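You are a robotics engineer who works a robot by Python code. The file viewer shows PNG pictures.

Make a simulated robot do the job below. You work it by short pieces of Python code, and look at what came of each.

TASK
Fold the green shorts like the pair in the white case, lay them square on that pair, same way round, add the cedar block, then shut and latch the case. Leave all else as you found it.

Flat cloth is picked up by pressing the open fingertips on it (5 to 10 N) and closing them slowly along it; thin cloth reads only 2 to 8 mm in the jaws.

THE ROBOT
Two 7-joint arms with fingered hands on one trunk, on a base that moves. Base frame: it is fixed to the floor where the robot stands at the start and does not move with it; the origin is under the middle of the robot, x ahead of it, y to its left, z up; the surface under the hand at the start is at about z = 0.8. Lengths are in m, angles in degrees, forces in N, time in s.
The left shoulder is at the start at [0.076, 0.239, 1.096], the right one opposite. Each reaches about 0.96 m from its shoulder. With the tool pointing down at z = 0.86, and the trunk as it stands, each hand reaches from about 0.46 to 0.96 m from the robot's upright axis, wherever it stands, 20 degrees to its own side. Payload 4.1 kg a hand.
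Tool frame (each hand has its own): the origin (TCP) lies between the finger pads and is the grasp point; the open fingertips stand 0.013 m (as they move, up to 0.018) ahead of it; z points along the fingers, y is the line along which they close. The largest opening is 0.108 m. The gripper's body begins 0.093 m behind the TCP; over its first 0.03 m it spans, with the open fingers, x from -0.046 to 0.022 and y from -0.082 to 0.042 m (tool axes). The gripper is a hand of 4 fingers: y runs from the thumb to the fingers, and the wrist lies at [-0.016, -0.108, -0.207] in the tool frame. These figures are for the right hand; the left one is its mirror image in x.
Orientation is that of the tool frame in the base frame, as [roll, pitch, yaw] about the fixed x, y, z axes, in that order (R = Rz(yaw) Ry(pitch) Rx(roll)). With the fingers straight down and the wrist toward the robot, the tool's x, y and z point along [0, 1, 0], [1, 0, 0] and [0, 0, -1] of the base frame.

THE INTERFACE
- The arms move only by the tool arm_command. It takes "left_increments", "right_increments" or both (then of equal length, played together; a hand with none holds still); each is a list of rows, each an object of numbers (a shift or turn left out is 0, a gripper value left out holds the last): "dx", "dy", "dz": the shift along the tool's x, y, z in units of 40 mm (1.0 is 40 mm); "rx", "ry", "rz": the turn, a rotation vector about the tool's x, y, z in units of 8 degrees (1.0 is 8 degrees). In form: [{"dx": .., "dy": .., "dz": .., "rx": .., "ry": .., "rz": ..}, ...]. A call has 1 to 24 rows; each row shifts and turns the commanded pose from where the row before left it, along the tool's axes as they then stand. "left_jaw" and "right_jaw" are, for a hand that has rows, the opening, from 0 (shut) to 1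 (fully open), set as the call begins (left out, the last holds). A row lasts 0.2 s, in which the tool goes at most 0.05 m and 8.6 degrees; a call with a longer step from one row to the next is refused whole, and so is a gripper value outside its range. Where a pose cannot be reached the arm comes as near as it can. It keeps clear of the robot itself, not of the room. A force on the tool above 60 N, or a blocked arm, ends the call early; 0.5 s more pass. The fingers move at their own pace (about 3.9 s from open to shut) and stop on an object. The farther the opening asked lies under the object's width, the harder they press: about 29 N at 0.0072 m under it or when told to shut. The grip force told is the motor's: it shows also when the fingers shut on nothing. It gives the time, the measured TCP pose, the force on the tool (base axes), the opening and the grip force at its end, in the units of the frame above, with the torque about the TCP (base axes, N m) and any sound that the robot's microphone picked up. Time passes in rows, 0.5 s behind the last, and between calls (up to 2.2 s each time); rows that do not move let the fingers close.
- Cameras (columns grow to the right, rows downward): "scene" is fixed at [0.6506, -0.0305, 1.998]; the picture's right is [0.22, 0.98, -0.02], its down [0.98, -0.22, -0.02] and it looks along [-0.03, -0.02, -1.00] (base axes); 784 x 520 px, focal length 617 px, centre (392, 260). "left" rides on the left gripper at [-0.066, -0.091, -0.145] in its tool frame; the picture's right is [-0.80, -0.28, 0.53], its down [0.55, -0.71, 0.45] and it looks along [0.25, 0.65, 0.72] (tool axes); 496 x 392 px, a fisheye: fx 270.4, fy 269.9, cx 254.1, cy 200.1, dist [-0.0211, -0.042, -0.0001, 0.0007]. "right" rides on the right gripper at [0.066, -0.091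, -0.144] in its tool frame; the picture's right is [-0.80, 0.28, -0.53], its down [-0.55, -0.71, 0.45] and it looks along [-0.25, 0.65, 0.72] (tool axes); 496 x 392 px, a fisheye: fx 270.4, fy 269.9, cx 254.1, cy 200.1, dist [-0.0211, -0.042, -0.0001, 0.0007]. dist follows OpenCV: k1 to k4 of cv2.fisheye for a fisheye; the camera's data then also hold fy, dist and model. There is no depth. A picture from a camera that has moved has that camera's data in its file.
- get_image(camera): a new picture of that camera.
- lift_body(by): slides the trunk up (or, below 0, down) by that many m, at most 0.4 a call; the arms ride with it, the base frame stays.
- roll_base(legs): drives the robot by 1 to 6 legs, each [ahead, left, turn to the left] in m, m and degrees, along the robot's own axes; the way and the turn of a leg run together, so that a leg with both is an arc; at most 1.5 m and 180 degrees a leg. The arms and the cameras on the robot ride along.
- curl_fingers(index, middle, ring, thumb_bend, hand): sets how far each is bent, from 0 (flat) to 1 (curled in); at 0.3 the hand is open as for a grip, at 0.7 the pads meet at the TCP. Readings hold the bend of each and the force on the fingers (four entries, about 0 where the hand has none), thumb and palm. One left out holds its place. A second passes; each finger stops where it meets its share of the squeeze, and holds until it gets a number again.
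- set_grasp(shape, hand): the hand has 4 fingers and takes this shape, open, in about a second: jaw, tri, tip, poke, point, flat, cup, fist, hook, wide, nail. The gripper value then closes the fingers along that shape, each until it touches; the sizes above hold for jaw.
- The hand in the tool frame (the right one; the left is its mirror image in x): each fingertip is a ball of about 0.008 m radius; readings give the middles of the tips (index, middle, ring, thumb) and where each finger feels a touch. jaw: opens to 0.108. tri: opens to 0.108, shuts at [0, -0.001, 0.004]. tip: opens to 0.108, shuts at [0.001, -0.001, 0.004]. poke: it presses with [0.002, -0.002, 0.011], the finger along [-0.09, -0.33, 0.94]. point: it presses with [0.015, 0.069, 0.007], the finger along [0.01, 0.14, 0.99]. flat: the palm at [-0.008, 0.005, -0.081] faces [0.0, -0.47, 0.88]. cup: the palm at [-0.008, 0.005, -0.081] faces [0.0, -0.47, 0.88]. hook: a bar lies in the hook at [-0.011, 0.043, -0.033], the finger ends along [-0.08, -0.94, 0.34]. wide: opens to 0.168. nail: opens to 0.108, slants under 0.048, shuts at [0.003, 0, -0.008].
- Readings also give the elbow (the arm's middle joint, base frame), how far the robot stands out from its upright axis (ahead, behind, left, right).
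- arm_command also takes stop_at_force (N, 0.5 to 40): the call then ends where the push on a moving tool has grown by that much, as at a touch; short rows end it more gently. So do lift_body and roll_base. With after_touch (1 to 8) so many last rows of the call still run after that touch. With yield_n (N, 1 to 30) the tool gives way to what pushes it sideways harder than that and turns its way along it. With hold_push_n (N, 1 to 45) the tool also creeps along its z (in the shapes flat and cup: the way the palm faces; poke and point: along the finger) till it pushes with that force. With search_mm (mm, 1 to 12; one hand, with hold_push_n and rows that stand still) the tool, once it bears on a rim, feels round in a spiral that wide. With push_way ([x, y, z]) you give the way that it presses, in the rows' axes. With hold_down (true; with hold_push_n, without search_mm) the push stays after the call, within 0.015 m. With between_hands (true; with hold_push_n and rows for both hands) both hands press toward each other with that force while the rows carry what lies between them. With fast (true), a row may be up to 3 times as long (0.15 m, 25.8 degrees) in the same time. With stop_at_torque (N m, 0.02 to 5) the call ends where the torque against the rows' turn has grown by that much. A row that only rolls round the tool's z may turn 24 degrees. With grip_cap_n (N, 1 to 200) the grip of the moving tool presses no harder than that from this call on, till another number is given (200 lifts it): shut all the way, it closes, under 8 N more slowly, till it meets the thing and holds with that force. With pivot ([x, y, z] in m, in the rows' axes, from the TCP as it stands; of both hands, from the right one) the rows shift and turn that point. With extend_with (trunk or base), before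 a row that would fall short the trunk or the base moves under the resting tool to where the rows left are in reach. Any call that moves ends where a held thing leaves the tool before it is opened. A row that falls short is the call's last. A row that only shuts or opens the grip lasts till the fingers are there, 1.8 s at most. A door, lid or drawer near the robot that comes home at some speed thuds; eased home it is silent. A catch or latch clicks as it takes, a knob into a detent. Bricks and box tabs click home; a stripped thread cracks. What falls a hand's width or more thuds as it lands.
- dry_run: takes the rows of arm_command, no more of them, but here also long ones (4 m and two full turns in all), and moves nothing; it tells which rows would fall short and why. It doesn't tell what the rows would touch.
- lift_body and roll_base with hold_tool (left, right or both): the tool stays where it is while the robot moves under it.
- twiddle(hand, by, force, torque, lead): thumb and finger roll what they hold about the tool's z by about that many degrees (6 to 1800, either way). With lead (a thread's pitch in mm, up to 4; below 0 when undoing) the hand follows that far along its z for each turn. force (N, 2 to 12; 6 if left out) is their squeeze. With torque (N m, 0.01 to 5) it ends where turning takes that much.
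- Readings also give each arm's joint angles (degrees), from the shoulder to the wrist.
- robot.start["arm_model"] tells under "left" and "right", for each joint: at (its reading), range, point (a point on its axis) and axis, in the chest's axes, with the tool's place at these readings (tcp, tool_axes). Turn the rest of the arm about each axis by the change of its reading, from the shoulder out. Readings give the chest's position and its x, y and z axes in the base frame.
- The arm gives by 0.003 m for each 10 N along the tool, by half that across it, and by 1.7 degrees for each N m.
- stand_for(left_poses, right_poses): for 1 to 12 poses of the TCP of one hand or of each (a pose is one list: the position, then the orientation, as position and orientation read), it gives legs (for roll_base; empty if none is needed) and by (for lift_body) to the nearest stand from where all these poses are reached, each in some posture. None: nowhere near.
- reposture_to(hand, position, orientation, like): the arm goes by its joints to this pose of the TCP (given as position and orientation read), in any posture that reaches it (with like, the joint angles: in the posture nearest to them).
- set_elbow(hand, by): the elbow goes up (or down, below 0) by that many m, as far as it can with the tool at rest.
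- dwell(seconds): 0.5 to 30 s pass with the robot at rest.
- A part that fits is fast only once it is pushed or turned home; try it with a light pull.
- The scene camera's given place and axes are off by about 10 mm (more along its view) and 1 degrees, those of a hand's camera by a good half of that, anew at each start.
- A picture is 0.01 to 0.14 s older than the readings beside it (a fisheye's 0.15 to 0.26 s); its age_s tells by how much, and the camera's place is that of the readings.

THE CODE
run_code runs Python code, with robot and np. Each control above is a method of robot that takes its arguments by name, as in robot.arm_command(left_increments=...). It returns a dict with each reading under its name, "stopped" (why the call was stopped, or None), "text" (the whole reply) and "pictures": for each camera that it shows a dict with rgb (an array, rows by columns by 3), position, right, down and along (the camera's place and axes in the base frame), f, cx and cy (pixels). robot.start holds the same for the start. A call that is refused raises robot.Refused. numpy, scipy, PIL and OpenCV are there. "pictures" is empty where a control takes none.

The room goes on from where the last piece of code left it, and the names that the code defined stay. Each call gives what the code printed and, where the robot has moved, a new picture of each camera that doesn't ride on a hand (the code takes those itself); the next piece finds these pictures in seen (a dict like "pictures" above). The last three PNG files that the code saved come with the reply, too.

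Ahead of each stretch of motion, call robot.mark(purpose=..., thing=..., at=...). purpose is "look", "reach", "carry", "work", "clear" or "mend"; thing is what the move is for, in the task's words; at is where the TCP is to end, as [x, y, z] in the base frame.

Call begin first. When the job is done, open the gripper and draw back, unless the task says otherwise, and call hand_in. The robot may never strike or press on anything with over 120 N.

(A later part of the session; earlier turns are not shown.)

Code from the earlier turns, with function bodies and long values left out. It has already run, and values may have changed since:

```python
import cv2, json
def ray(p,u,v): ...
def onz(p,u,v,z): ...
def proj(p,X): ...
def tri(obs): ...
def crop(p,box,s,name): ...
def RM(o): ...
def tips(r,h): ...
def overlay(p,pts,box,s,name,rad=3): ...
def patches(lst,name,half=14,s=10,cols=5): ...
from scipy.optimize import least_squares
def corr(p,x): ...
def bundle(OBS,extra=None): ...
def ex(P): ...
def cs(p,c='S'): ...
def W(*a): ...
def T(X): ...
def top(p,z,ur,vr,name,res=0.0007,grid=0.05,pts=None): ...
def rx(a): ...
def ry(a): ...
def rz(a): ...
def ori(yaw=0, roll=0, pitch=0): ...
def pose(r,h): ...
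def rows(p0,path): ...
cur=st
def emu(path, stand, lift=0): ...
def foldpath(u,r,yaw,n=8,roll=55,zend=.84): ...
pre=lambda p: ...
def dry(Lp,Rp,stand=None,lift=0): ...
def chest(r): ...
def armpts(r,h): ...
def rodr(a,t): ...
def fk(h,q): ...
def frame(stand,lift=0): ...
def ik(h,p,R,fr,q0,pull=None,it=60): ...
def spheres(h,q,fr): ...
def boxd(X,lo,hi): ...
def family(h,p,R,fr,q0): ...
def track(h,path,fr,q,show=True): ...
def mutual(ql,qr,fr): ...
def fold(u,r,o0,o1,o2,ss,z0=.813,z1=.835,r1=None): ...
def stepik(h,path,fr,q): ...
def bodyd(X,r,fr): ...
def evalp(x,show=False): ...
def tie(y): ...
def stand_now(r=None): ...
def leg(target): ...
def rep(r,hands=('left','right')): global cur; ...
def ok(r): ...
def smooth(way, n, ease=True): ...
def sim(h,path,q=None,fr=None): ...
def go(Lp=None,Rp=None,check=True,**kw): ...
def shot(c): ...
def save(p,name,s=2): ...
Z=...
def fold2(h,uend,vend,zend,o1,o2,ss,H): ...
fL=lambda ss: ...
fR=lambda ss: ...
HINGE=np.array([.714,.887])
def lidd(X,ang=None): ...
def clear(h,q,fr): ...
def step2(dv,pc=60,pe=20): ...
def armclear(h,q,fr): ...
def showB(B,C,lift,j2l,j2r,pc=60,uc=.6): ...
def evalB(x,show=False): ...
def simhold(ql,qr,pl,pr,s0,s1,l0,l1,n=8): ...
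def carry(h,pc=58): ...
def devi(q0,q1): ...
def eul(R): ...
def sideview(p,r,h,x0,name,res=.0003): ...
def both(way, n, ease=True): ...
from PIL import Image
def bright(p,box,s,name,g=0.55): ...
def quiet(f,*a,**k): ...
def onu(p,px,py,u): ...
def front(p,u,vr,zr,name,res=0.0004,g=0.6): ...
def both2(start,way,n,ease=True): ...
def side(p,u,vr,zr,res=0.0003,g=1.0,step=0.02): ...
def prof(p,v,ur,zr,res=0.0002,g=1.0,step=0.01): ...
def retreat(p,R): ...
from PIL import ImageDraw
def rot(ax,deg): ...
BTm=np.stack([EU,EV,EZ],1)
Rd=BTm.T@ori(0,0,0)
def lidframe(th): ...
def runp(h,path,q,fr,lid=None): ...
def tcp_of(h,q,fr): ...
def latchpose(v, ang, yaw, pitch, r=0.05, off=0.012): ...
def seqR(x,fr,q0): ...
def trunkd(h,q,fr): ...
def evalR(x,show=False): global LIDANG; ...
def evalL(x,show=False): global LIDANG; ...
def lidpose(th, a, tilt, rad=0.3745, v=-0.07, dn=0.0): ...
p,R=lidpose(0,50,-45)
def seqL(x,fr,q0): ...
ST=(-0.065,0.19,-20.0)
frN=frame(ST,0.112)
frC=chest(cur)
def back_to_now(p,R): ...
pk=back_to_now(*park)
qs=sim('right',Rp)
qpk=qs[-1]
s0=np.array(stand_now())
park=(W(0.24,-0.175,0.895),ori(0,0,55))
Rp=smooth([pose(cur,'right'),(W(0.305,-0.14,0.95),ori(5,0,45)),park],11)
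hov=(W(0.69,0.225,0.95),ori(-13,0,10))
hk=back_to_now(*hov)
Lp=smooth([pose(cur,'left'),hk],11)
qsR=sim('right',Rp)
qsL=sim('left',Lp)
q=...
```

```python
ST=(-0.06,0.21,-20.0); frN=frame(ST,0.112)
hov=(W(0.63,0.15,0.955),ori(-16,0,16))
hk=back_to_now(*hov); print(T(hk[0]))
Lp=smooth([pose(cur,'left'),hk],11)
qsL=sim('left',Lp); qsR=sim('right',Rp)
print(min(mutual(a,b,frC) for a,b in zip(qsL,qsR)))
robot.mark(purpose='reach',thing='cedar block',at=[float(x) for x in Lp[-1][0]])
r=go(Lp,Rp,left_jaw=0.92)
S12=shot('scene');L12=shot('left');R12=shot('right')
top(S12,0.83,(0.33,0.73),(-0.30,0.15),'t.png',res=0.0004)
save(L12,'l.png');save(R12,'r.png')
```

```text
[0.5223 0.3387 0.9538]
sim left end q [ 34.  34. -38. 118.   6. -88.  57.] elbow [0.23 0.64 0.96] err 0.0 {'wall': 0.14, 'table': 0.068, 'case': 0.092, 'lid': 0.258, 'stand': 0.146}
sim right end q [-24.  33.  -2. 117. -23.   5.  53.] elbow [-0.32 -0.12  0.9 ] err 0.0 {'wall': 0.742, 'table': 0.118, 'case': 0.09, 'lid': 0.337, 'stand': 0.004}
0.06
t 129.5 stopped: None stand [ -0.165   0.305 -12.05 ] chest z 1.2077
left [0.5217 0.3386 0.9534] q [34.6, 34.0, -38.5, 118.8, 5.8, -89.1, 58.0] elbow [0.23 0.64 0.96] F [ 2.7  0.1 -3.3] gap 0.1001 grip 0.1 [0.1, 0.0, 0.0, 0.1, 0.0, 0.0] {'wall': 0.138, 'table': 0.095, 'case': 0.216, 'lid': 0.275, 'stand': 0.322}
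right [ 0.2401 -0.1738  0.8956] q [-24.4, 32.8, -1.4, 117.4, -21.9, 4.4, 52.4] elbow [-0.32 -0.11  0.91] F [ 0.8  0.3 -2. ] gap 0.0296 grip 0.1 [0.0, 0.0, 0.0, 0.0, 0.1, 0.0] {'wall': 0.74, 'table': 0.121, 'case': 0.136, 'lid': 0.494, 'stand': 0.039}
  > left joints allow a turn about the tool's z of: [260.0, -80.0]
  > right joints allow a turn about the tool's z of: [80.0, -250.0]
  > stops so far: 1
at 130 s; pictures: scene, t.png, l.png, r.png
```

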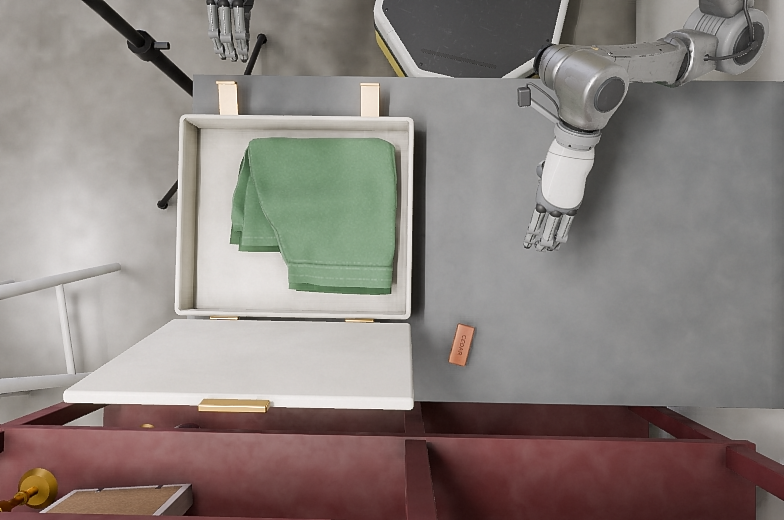

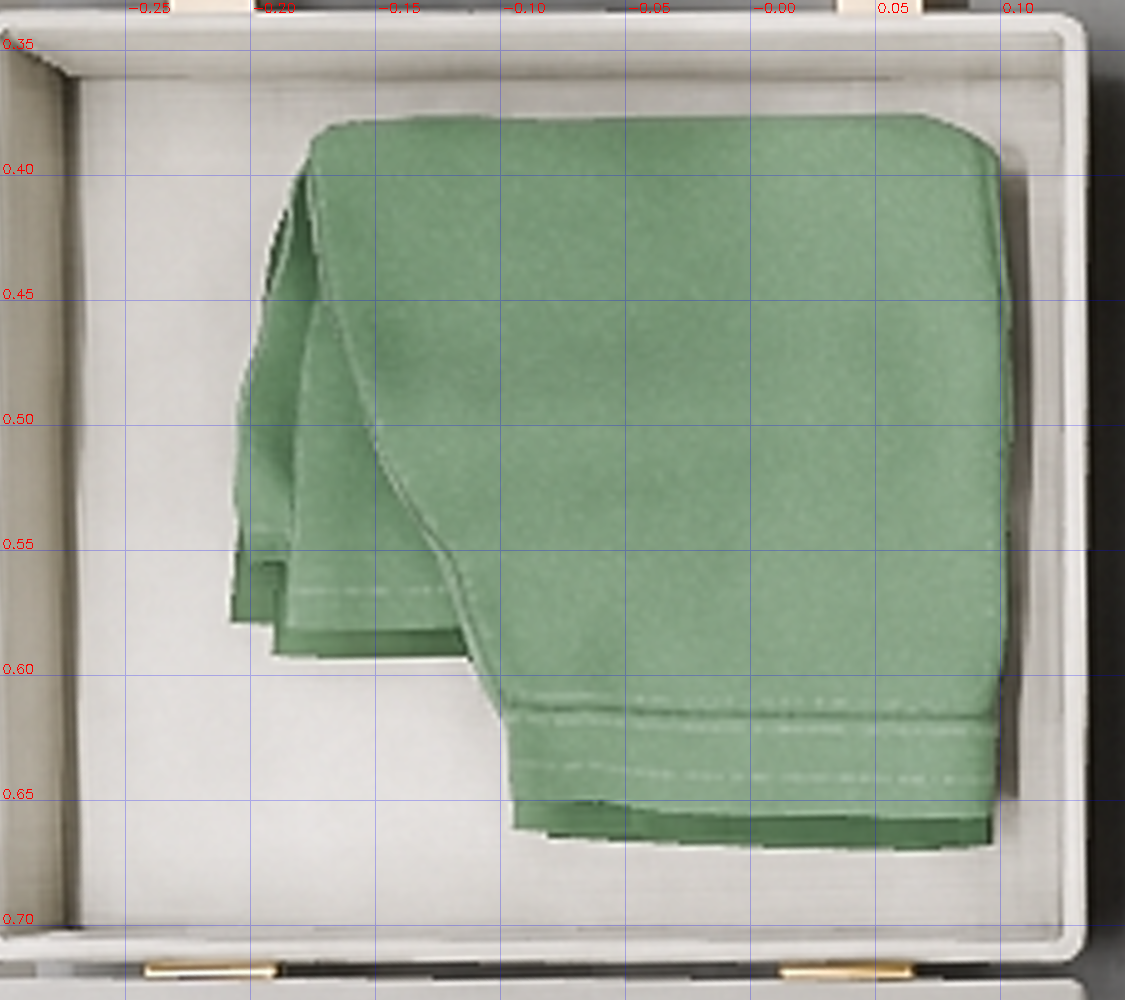

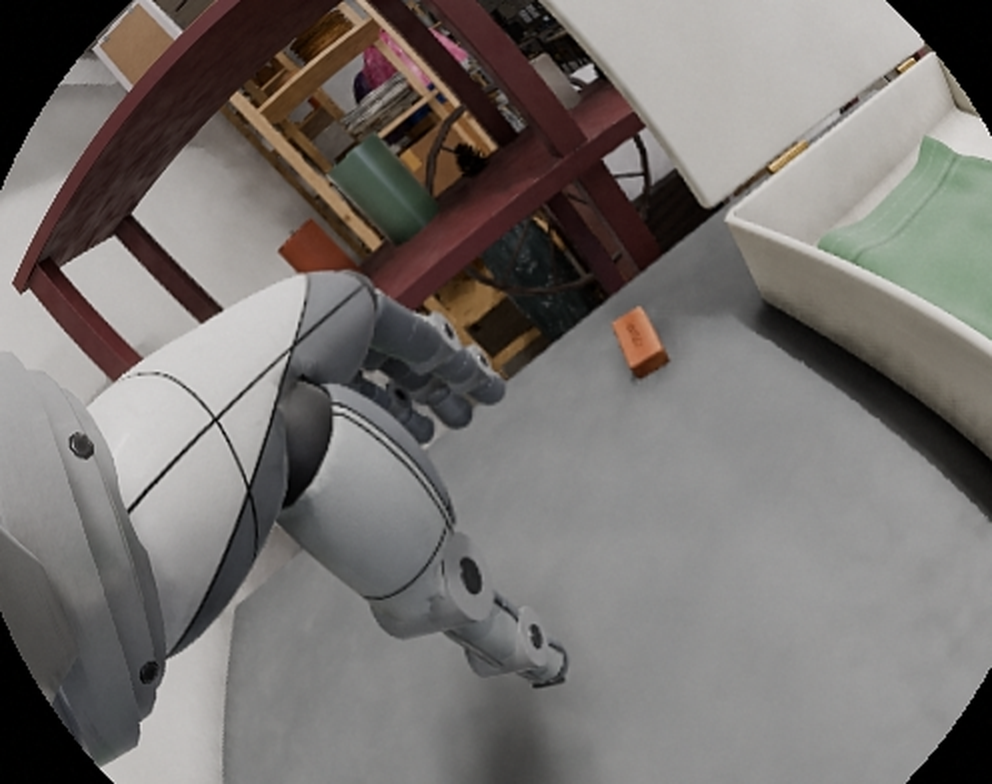

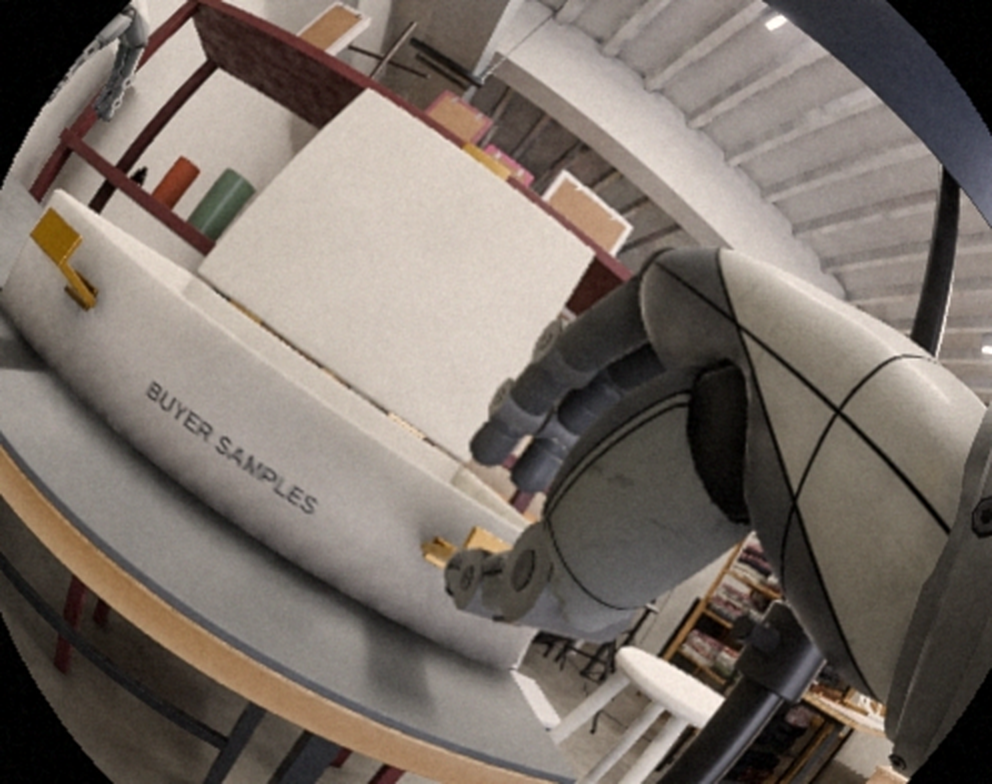

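```python
crop(R12,(370,0,496,190),6,'c.png')
def dirT(p,x,y):
    d=ray(p,x,y)
    if isinstance(d,tuple): d=d[1]
    return T(np.array(d))
o=T(np.array(R12['position'])); print(o)
for x,y in ((386,1),(400,14),(420,33),(440,52),(460,72),(475,86),(494,110)):
    d=dirT(R12,x,y); print((x,y),np.round(d,3),[np.round((o+d*(z-o[2])/d[2])[:2],3).tolist() for z in (1.2,1.25,1.3,1.35)])
for x,y in ((475,86),(470,130),(462,172),(385,325),(345,385)):
    d=dirT(R12,x,y); t=(0.23-o[0])/d[0]; print('pole',np.round(o+d*t,3),np.round(d,3))
```

```text
[ 0.0704 -0.1125  0.9072]
(386, 1) [ 0.487 -0.127  0.864] [[0.235, -0.156], [0.264, -0.163], [0.292, -0.17], [0.32, -0.178]]
(400, 14) [ 0.48  -0.191  0.856] [[0.235, -0.178], [0.263, -0.189], [0.291, -0.2], [0.319, -0.211]]
(420, 33) [ 0.462 -0.281  0.841] [[0.231, -0.21], [0.259, -0.227], [0.286, -0.243], [0.314, -0.26]]
(440, 52) [ 0.433 -0.367  0.824] [[0.224, -0.243], [0.25, -0.265], [0.277, -0.288], [0.303, -0.31]]
(460, 72) [ 0.394 -0.452  0.8  ] [[0.214, -0.278], [0.239, -0.306], [0.264, -0.334], [0.288, -0.362]]
(475, 86) [ 0.355 -0.51   0.784] [[0.203, -0.303], [0.226, -0.336], [0.248, -0.368], [0.271, -0.401]]
(494, 110) [ 0.304 -0.594  0.745] [[0.19, -0.346], [0.21, -0.386], [0.231, -0.426], [0.251, -0.465]]
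pole [ 0.23  -0.342  1.259] [ 0.355 -0.51   0.784]
pole [ 0.23  -0.339  1.158] [ 0.427 -0.606  0.671]
pole [ 0.23  -0.341  1.091] [ 0.478 -0.685  0.55 ]
pole [ 0.23  -0.327  0.901] [ 0.596 -0.803 -0.021]
pole [ 0.23  -0.336  0.829] [ 0.559 -0.783 -0.273]
at 130 s; pictures: c.png
```

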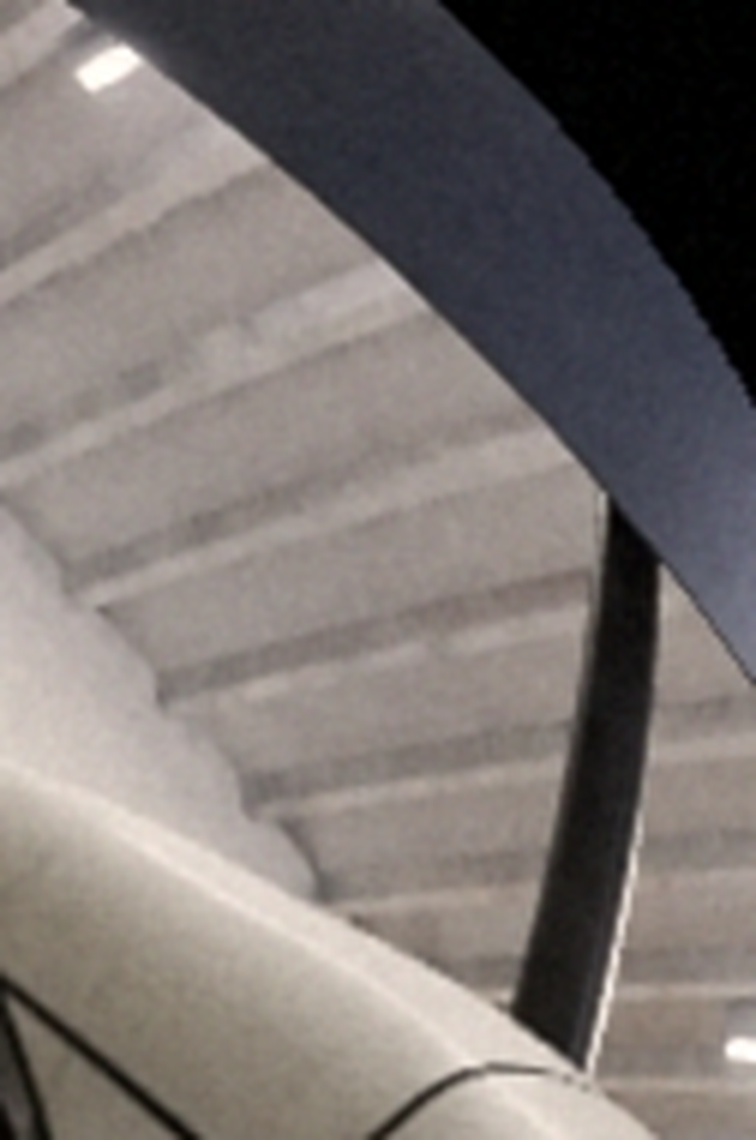

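```python
g=cv2.GaussianBlur(R12['rgb'].astype(np.float32).mean(2),(0,0),0.8)
E=[]
for x in list(range(386,468,6))+list(range(482,495,4)):
    y0=np.interp(x,[382,400,420,440,460,475,495],[0,14,32,51,71,88,113]); ys=np.arange(max(1,int(y0)-7),int(y0)+8)
    gr=(g[ys+1,x]-g[ys-1,x]); w=np.clip(gr,0,None)**3; E.append((x,(ys*w).sum()/w.sum()))
E=np.array(E); print(np.round(E,1).tolist())
D=np.array([dirT(R12,x,y) for x,y in E]); D/=np.linalg.norm(D,axis=1)[:,None]
def disc(par,phi,tau):
    zc,Rr,off=par; n=np.array([np.cos(phi)*np.cos(tau),np.sin(phi)*np.cos(tau),np.sin(tau)])
    c=np.array([0.23,-0.345,zc])+off*n; return c,n,Rr
def resid(par,phi,tau):
    c,n,Rr=disc(par,phi,tau); t=((c-o)@n)/(D@n); X=o+D*t[:,None]
    return (np.linalg.norm(X-c,axis=1)-Rr)/np.abs(t)*np.abs(D@n)*270+ (t<0)*100
fits=[]
for ph in range(60,260,10):
    for ta in (-60,-45,-30,-15,0,15):
        best=None
        for x0 in ([1.6,0.4,0.05],[1.5,0.3,0.15],[1.7,0.5,0.1]):
            s=least_squares(resid,x0,args=(np.radians(ph),np.radians(ta)),bounds=([1.2,0.12,0.0],[2.1,0.65,0.45]))
            if best is None or s.cost<best.cost: best=s
        rms=np.sqrt(2*best.cost/len(D)); c,n,Rr=disc(best.x,np.radians(ph),np.radians(ta))
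        a=np.cross(n,[0,0,1]); a/=np.linalg.norm(a); b=np.cross(n,a); tt=np.linspace(0,2*np.pi,90); rim=c+Rr*(np.outer(np.cos(tt),a)+np.outer(np.sin(tt),b))
        low=rim[rim[:,2].argmin()]
        if rms<0.5 and 1.12<low[2]<1.33:
            fits.append(rim)
            print(ph,ta,np.round(best.x,2),'rms %.2f'%rms,'low',np.round(low,2),'to shoulder %.2f'%np.linalg.norm(rim-[-0.085,-0.04,1.207],axis=1).min(),'to hand %.2f'%min(np.linalg.norm(rim-X,axis=1).min() for X in ([0.42,-0.07,1.15],[0.3,0.0,1.2],[0.45,0.0,1.3],[0.55,-0.05,1.3])))
```

```text
[[386.0, 7.5], [392.0, 7.6], [398.0, 12.8], [404.0, 17.4], [410.0, 22.2], [416.0, 27.4], [422.0, 32.3], [428.0, 37.9], [434.0, 43.3], [440.0, 48.9], [446.0, 55.2], [452.0, 61.3], [458.0, 68.0], [464.0, 74.1], [482.0, 96.7], [486.0, 101.9], [490.0, 107.3], [494.0, 113.0]]
at 130 s; pictures: none, as the robot has not moved
```

```python
E=E[1:]
D=np.array([dirT(R12,x,y) for x,y in E]); D/=np.linalg.norm(D,axis=1)[:,None]
U_,S_,Vt=np.linalg.svd(D); n_=Vt[2]; print('plane fit',np.round(n_,3),np.round(D@n_*270,1))
fits=[];rowsout=[]
for ph in range(60,300,15):
    for ta in (-75,-60,-45,-30,-15,0,15,30):
        best=None
        for x0 in ([1.6,0.4,0.05],[1.4,0.3,0.2]):
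            s=least_squares(resid,x0,args=(np.radians(ph),np.radians(ta)),bounds=([1.15,0.12,0.0],[2.1,0.65,0.45]),max_nfev=60)
            if best is None or s.cost<best.cost: best=s
        rms=np.sqrt(2*best.cost/len(D)); c,n,Rr=disc(best.x,np.radians(ph),np.radians(ta))
        a=np.cross(n,[0,0,1]); a/=np.linalg.norm(a); b=np.cross(n,a); tt=np.linspace(0,2*np.pi,90); rim=c+Rr*(np.outer(np.cos(tt),a)+np.outer(np.sin(tt),b))
        low=rim[rim[:,2].argmin()]
        if rms<0.6:
            print(ph,ta,np.round(best.x,2),'rms %.2f'%rms,'low',np.round(low,2),'to shoulder %.2f'%np.linalg.norm(rim-[-0.085,-0.04,1.207],axis=1).min(),'to hand %.2f'%min(np.linalg.norm(rim-X,axis=1).min() for X in ([0.42,-0.07,1.15],[0.3,0.0,1.2],[0.45,0.0,1.3],[0.55,-0.05,1.3])))
```

```text
plane fit [-0.833  0.202  0.515] [ 1.1  0.2  0.1  0.1 -0.3 -0.1 -0.4 -0.2 -0.2 -0.5 -0.3 -0.5  0.  -0.1
  0.2  0.4  0.6]
150 -30 [1.54 0.4  0.45] rms 0.37 low [ 0.07 -0.24  0.98] to shoulder 0.28 to hand 0.18
150 -15 [1.36 0.35 0.32] rms 0.17 low [ 0.04 -0.23  0.93] to shoulder 0.27 to hand 0.17
150 0 [1.19 0.27 0.23] rms 0.17 low [ 0.04 -0.23  0.92] to shoulder 0.26 to hand 0.13
at 130 s; pictures: none, as the robot has not moved
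```

```python
ST=(-0.06,0.21,-20.0); frN=frame(ST,0.113)
lg=leg(ST); print(lg)
pe,Re=tcp_of('left',np.array(cur['left_joint angles']),frN); print(T(pe),clear('left',np.array(cur['left_joint angles']),frN))
robot.mark(purpose='reach',thing='cedar block',at=[float(x) for x in pe])
r=robot.roll_base(legs=[lg],hold_tool='right'); rep(r)
S13=shot('scene');L13=shot('left');R13=shot('right')
save(L13,'l.png');save(R13,'r.png')
top(S13,0.818,(0.68,0.84),(0.12,0.32),'t.png',res=0.0002,grid=0.02)
```

```text
[0.1269986784090731, -0.062091181037155115, -7.95]
[0.6265 0.1488 0.9583] {'wall': 0.294, 'table': 0.091, 'case': 0.105, 'lid': 0.083, 'stand': 0.214}
t 133.0 stopped: None stand [ -0.068   0.206 -19.75 ] chest z 1.2077
left [0.6223 0.1514 0.9539] q [34.7, 33.9, -38.5, 118.6, 5.9, -89.1, 58.0] elbow [0.37 0.49 0.96] F [ 1.  -0.6 -2.8] gap 0.1001 grip 0.0 [0.0, 0.0, 0.1, 0.1, 0.0, 0.0] {'wall': 0.292, 'table': 0.091, 'case': 0.104, 'lid': 0.091, 'stand': 0.214}
right [ 0.2386 -0.1715  0.896 ] q [-34.5, 27.1, -12.5, 129.5, -29.1, 4.9, 46.7] elbow [-0.32 -0.11  0.92] F [ 0.7  0.5 -0.4] gap 0.0296 grip 0.2 [0.0, 0.1, 0.0, 0.0, 0.0, 0.0] {'wall': 0.83, 'table': 0.122, 'case': 0.138, 'lid': 0.496, 'stand': -0.058}
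  > stops so far: 1
at 133 s; pictures: scene, l.png, r.png, t.png
```

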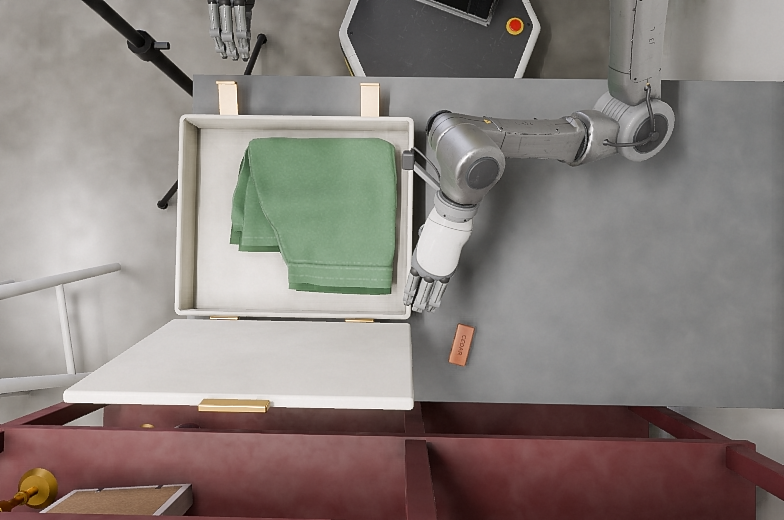

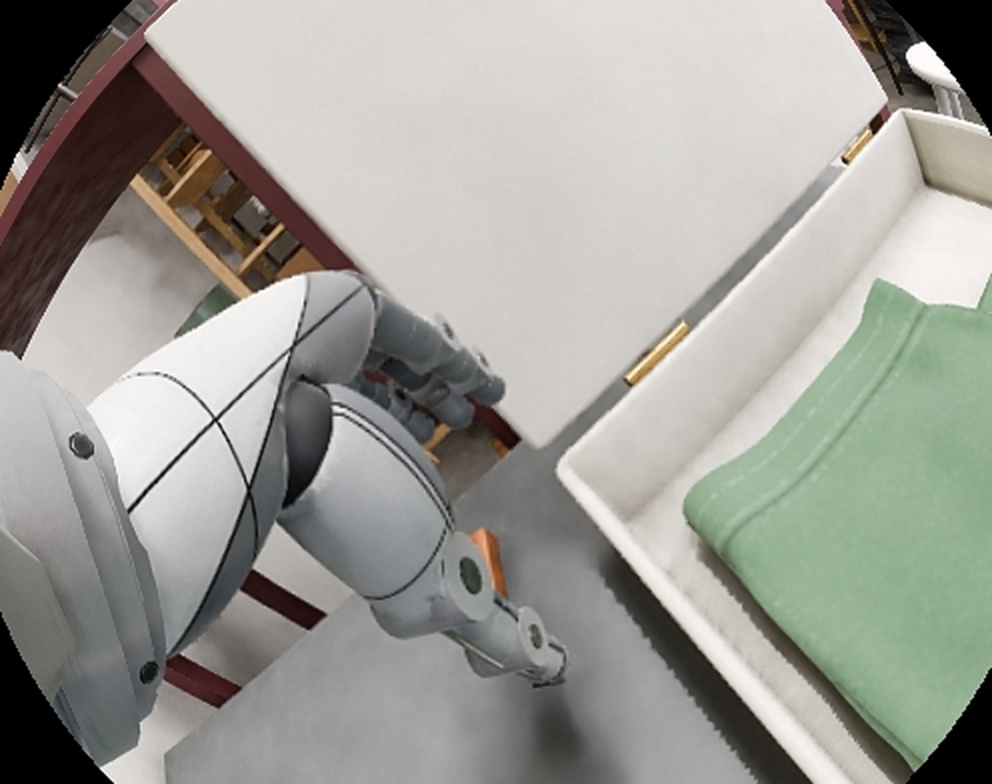

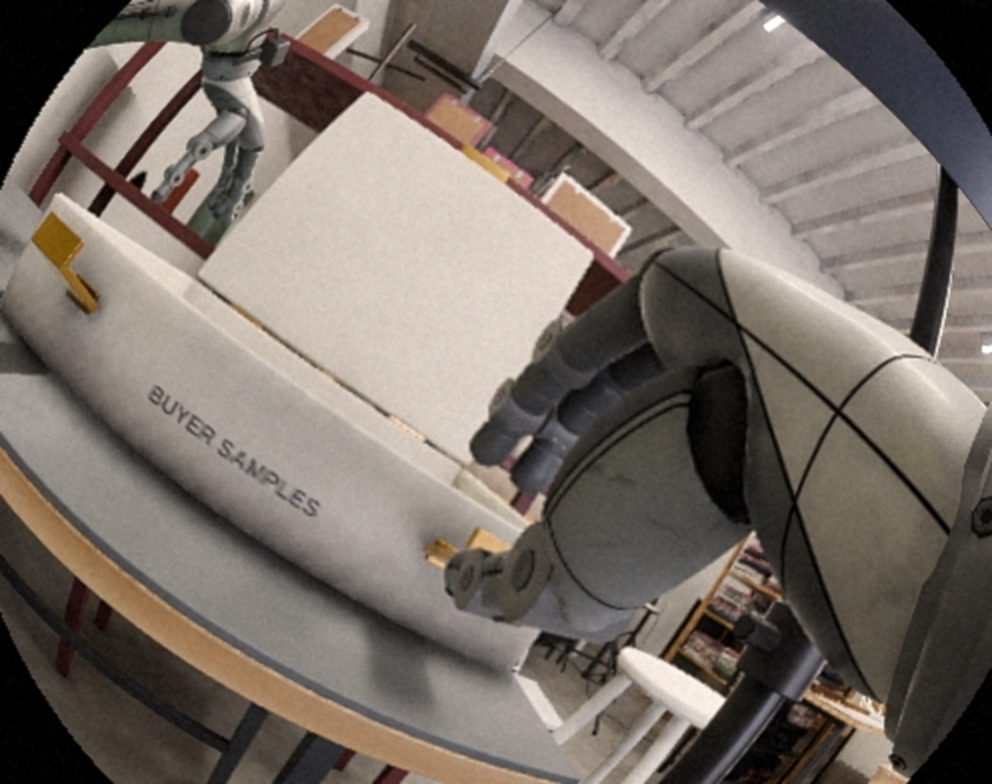

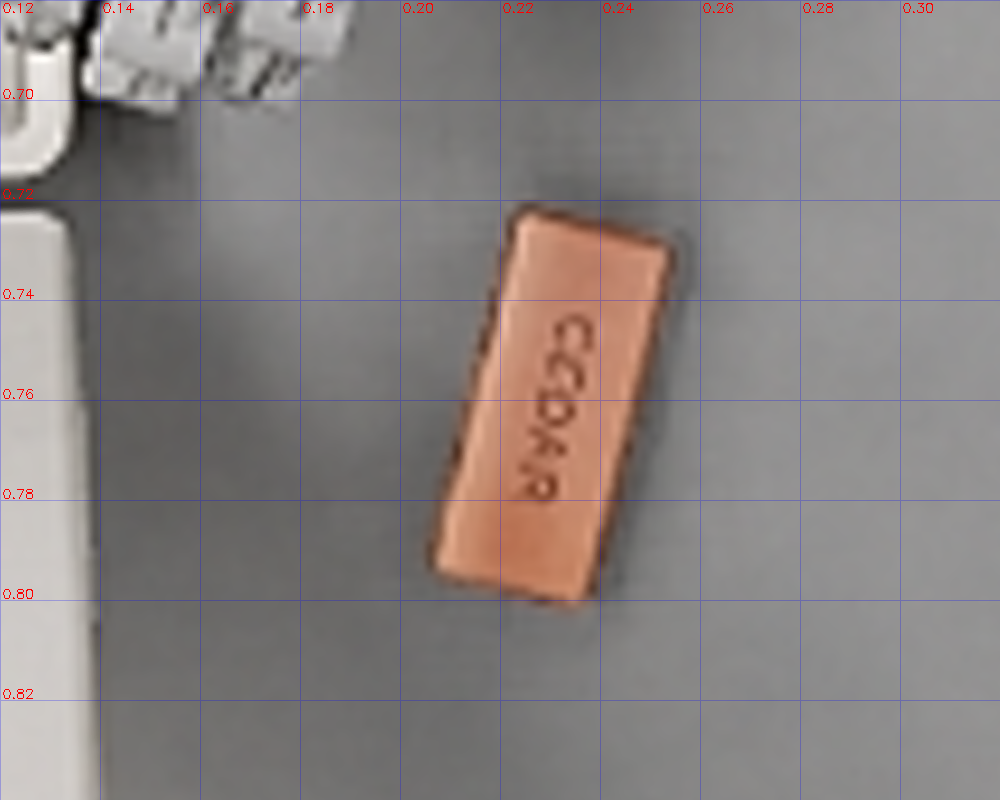

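```python
cb=[(0.721,0.223),(0.728,0.255),(0.801,0.238),(0.794,0.206)]
def draw(p,groups,box,s,name):
    im=Image.fromarray(p['rgb'][box[1]:box[3],box[0]:box[2]]).resize(((box[2]-box[0])*s,(box[3]-box[1])*s),Image.BICUBIC); d=ImageDraw.Draw(im)
    for pts,col in groups:
        for X in pts:
            uv=(np.array(proj(p,np.array(X)[None,:])).ravel()+0.5-np.array(box[:2]))*s
            d.ellipse([uv[0]-3,uv[1]-3,uv[0]+3,uv[1]+3],fill=col)
    if name: im.save(name)
    return np.array(im)
G=[([W(u,v,0.818) for u,v in cb],'blue'),([W(u,v,0.80) for u,v in cb],'yellow')]
a=draw(L12,G,(290,135,350,205),12,None); b=draw(L13,G,(205,245,265,315),12,None)
Image.fromarray(np.hstack([a,b])).save('c.png')
cc=[W(0.714,0.135,0.887),W(0.714,-0.286,0.887),W(0.703,-0.275,0.808),W(0.703,0.125,0.808),W(0.714,0.063,0.887),W(0.714,0.011,0.887),W(0.777,0.135,1.243)]
draw(L13,[(cc,'red')],(0,0,496,392),3,'l.png')
```

```text
at 133 s; pictures: c.png, l.png
```

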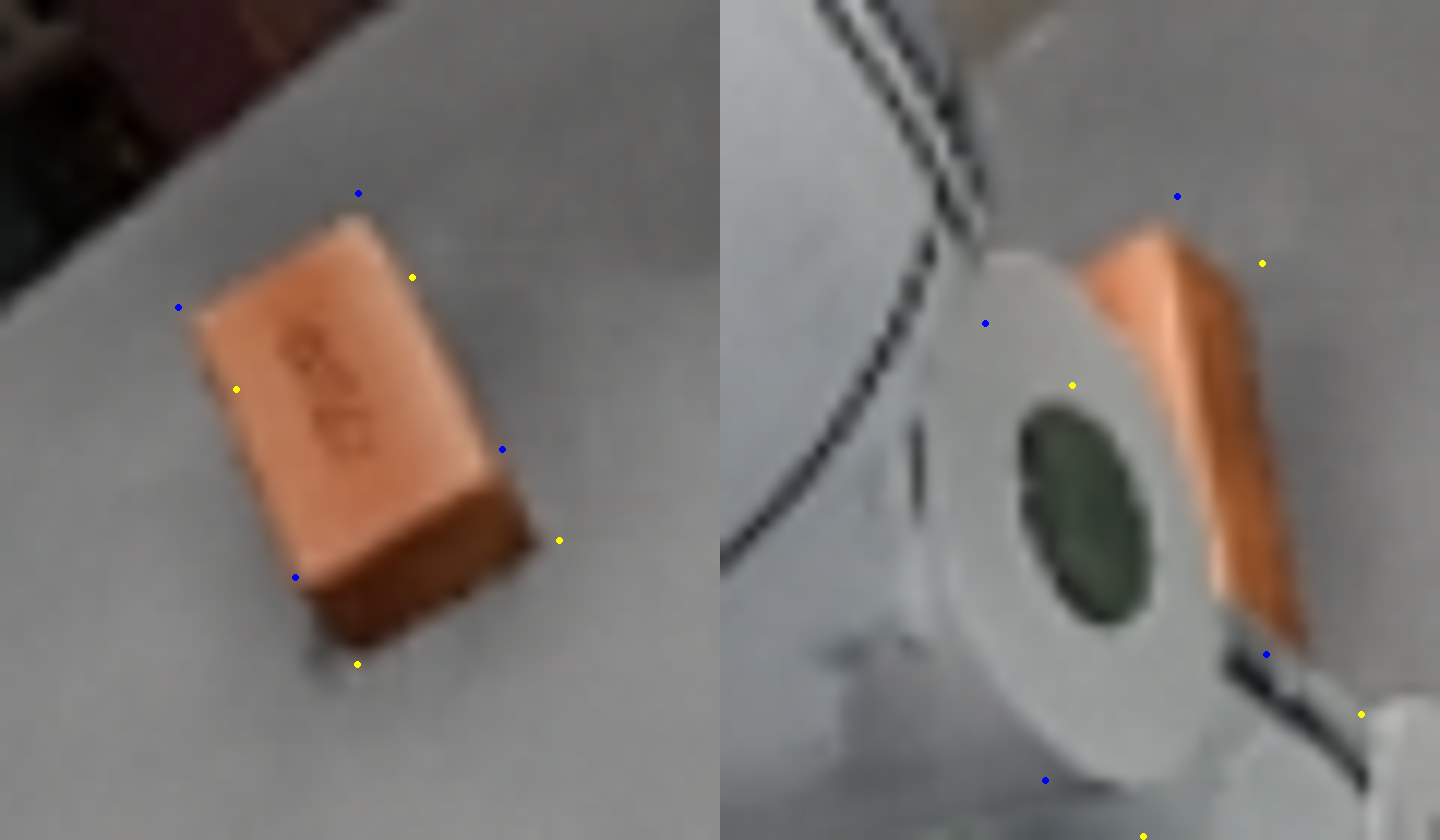

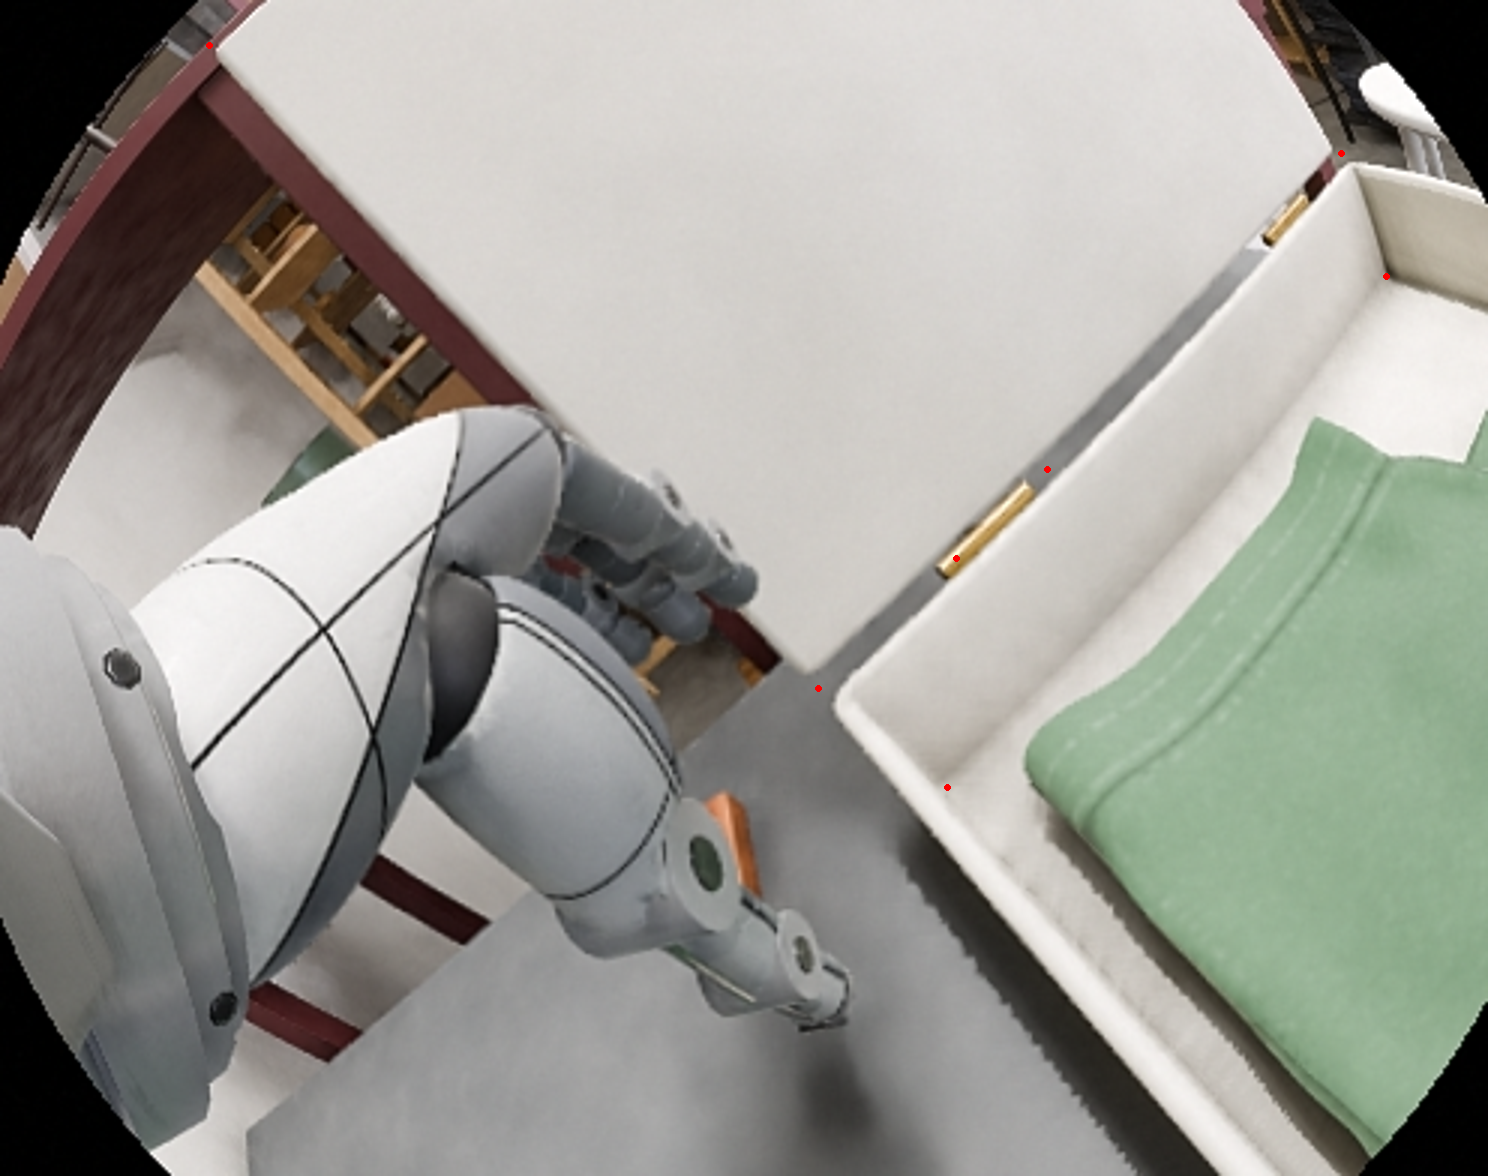

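```python
BL=np.array([0.7605,0.2305]); oB=ori(-13,0,0)
Lp=smooth([pose(cur,'left'),(W(0.70,0.212,0.925),ori(-14,0,7)),(W(0.753,0.2305,0.868),ori(-13,0,1)),(W(*BL,0.828),oB)],10)
qs=sim('left',Lp)
robot.mark(purpose='reach',thing='cedar block',at=[float(x) for x in W(*BL,0.815)])
r=go(Lp,None)
L14=shot('left'); S14=shot('scene')
tp=tips(cur,'left'); print(np.round([T(x) for x in tp],4))
draw(L14,G,(130,120,400,392),4,'l.png');
```

```text
sim left end q [ 40.  35. -35.  81.  26. -69.  44.] elbow [0.4  0.48 0.99] err 0.0 {'wall': 0.265, 'table': 0.06, 'case': 0.076, 'lid': 0.055, 'stand': 0.226}
t 135.5 stopped: None stand [ -0.068   0.206 -19.75 ] chest z 1.2076
left [0.7612 0.23   0.8278] q [39.5, 35.3, -34.4, 82.2, 25.5, -69.2, 43.8] elbow [0.4  0.49 0.99] F [ 1.5 -0.6 -1.1] gap 0.1002 grip 0.1 [0.0, 0.0, 0.0, 0.0, 0.0, 0.0] {'wall': 0.295, 'table': 0.063, 'case': 0.078, 'lid': 0.069, 'stand': 0.367}
right [ 0.2391 -0.1715  0.8958] q [-34.6, 27.2, -12.5, 129.5, -29.1, 4.9, 46.7] elbow [-0.32 -0.11  0.92] F [0.6 0.4 0. ] gap 0.0296 grip 0.0 [0.1, 0.0, 0.1, 0.0, 0.1, 0.0] {'wall': 0.83, 'table': 0.121, 'case': 0.138, 'lid': 0.495, 'stand': -0.058}
  > left joints allow a turn about the tool's z of: [90.0, -100.0]
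  > stops so far: 1
[[0.8147 0.208  0.8238]
 [0.8189 0.2266 0.8232]
 [0.824  0.2437 0.8288]
 [0.707  0.2501 0.824 ]]
at 135 s; pictures: scene, l.png
```

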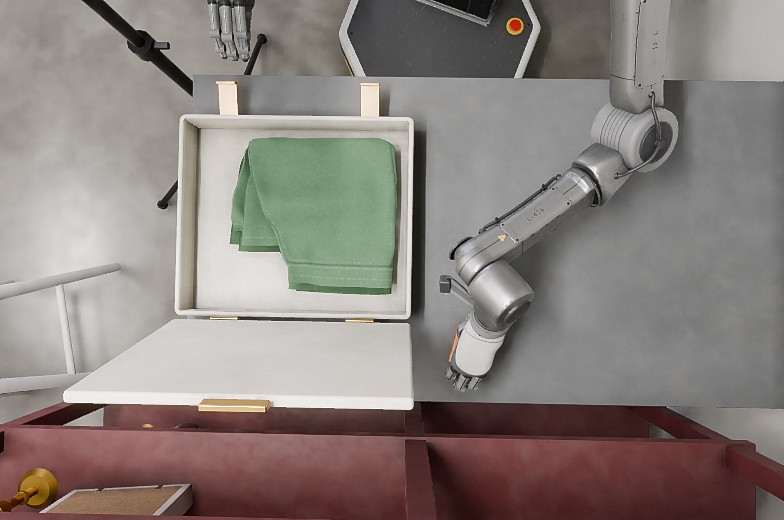

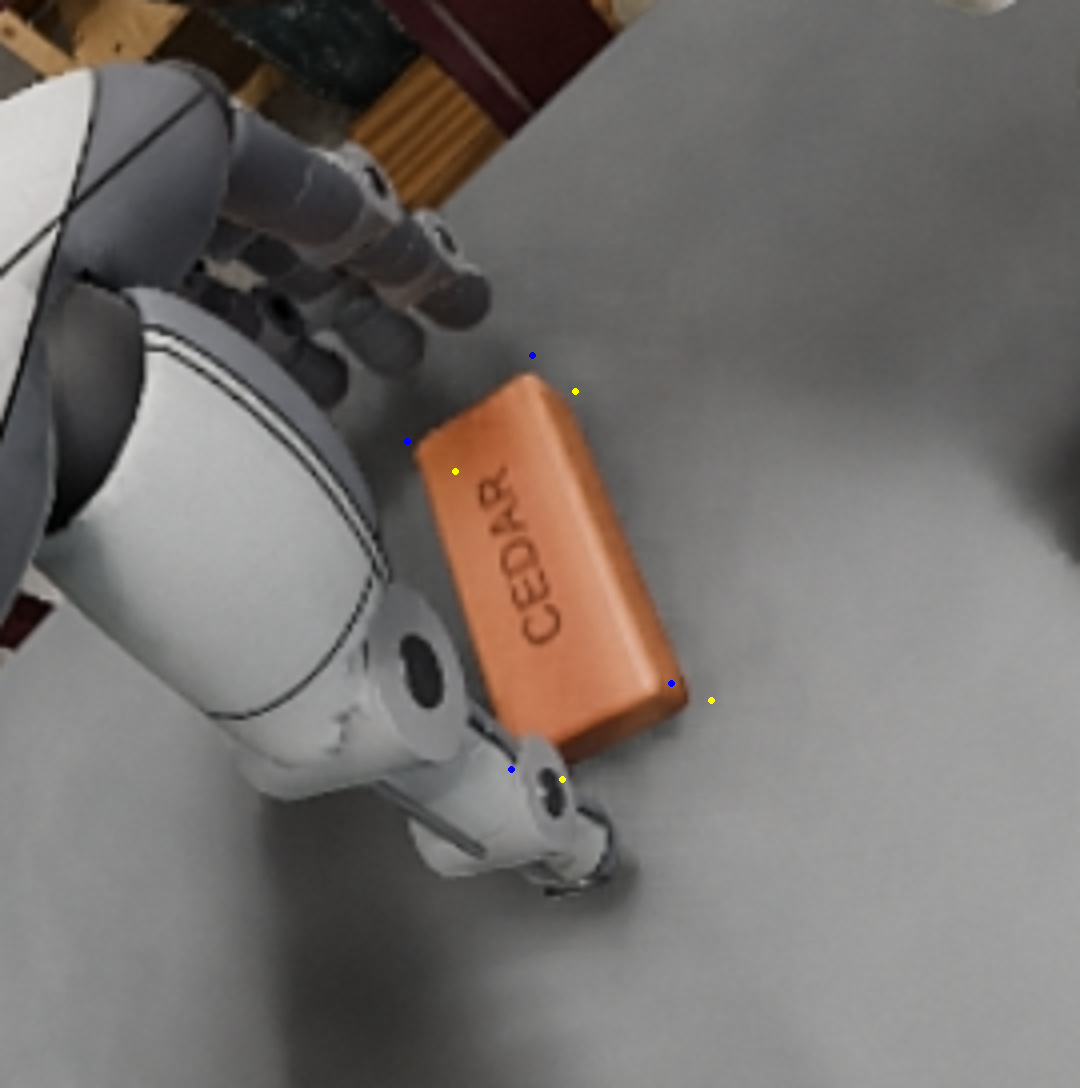

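```python
Lp=smooth([pose(cur,'left'),(W(0.7603,0.2307,0.8148),oB)],3,False)
r=go(Lp,None,stop_at_force=6)
if r is not None:
    r=robot.arm_command(left_increments=Z(1),left_jaw=0.5,grip_cap_n=14); rep(r)
    print(np.round([T(x) for x in tips(cur,'left')],4))
    L15=shot('left'); draw(L15,G,(130,120,400,392),4,'l.png')
```

```text
t 136.6 stopped: None stand [ -0.068   0.206 -19.75 ] chest z 1.2076
left [0.7596 0.2316 0.8146] q [39.0, 34.9, -34.6, 81.0, 25.4, -68.2, 43.5] elbow [0.39 0.49 0.98] F [ 1.3  0.5 -1.5] gap 0.1002 grip 0.1 [0.0, 0.0, 0.0, 0.0, 0.0, 0.1] {'wall': 0.295, 'table': 0.051, 'case': 0.07, 'lid': 0.068, 'stand': 0.368}
right [ 0.2391 -0.1715  0.8958] q [-34.5, 27.2, -12.5, 129.5, -29.1, 4.9, 46.7] elbow [-0.32 -0.11  0.92] F [ 0.6  0.4 -0.4] gap 0.0296 grip 0.2 [0.0, 0.0, 0.0, 0.1, 0.1, 0.0] {'wall': 0.83, 'table': 0.122, 'case': 0.137, 'lid': 0.495, 'stand': -0.058}
  > left joints allow a turn about the tool's z of: [90.0, -90.0]
  > stops so far: 1
t 138.1 stopped: None stand [ -0.068   0.206 -19.75 ] chest z 1.2076
left [0.7597 0.2316 0.8147] q [39.0, 34.9, -34.6, 81.0, 25.4, -68.2, 43.6] elbow [0.39 0.49 0.98] F [ 1.3  0.5 -1.5] gap 0.0696 grip 13.9 [8.4, 4.7, 0.0, 0.0, 13.1, 0.1] {'wall': 0.295, 'table': 0.051, 'case': 0.07, 'lid': 0.068, 'stand': 0.368}
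right [ 0.2391 -0.1715  0.8958] q [-34.5, 27.2, -12.5, 129.5, -29.1, 4.9, 46.7] elbow [-0.32 -0.11  0.92] F [ 0.5  0.6 -0.3] gap 0.0296 grip 0.0 [0.1, 0.1, 0.1, 0.1, 0.0, 0.1] {'wall': 0.83, 'table': 0.122, 'case': 0.137, 'lid': 0.495, 'stand': -0.058}
  > left joints allow a turn about the tool's z of: [90.0, -90.0]
  > stops so far: 1
[[0.7989 0.2133 0.81  ]
 [0.8043 0.2312 0.8107]
 [0.8034 0.2501 0.8138]
 [0.7198 0.2451 0.8118]]
at 138 s; pictures: scene, l.png
```

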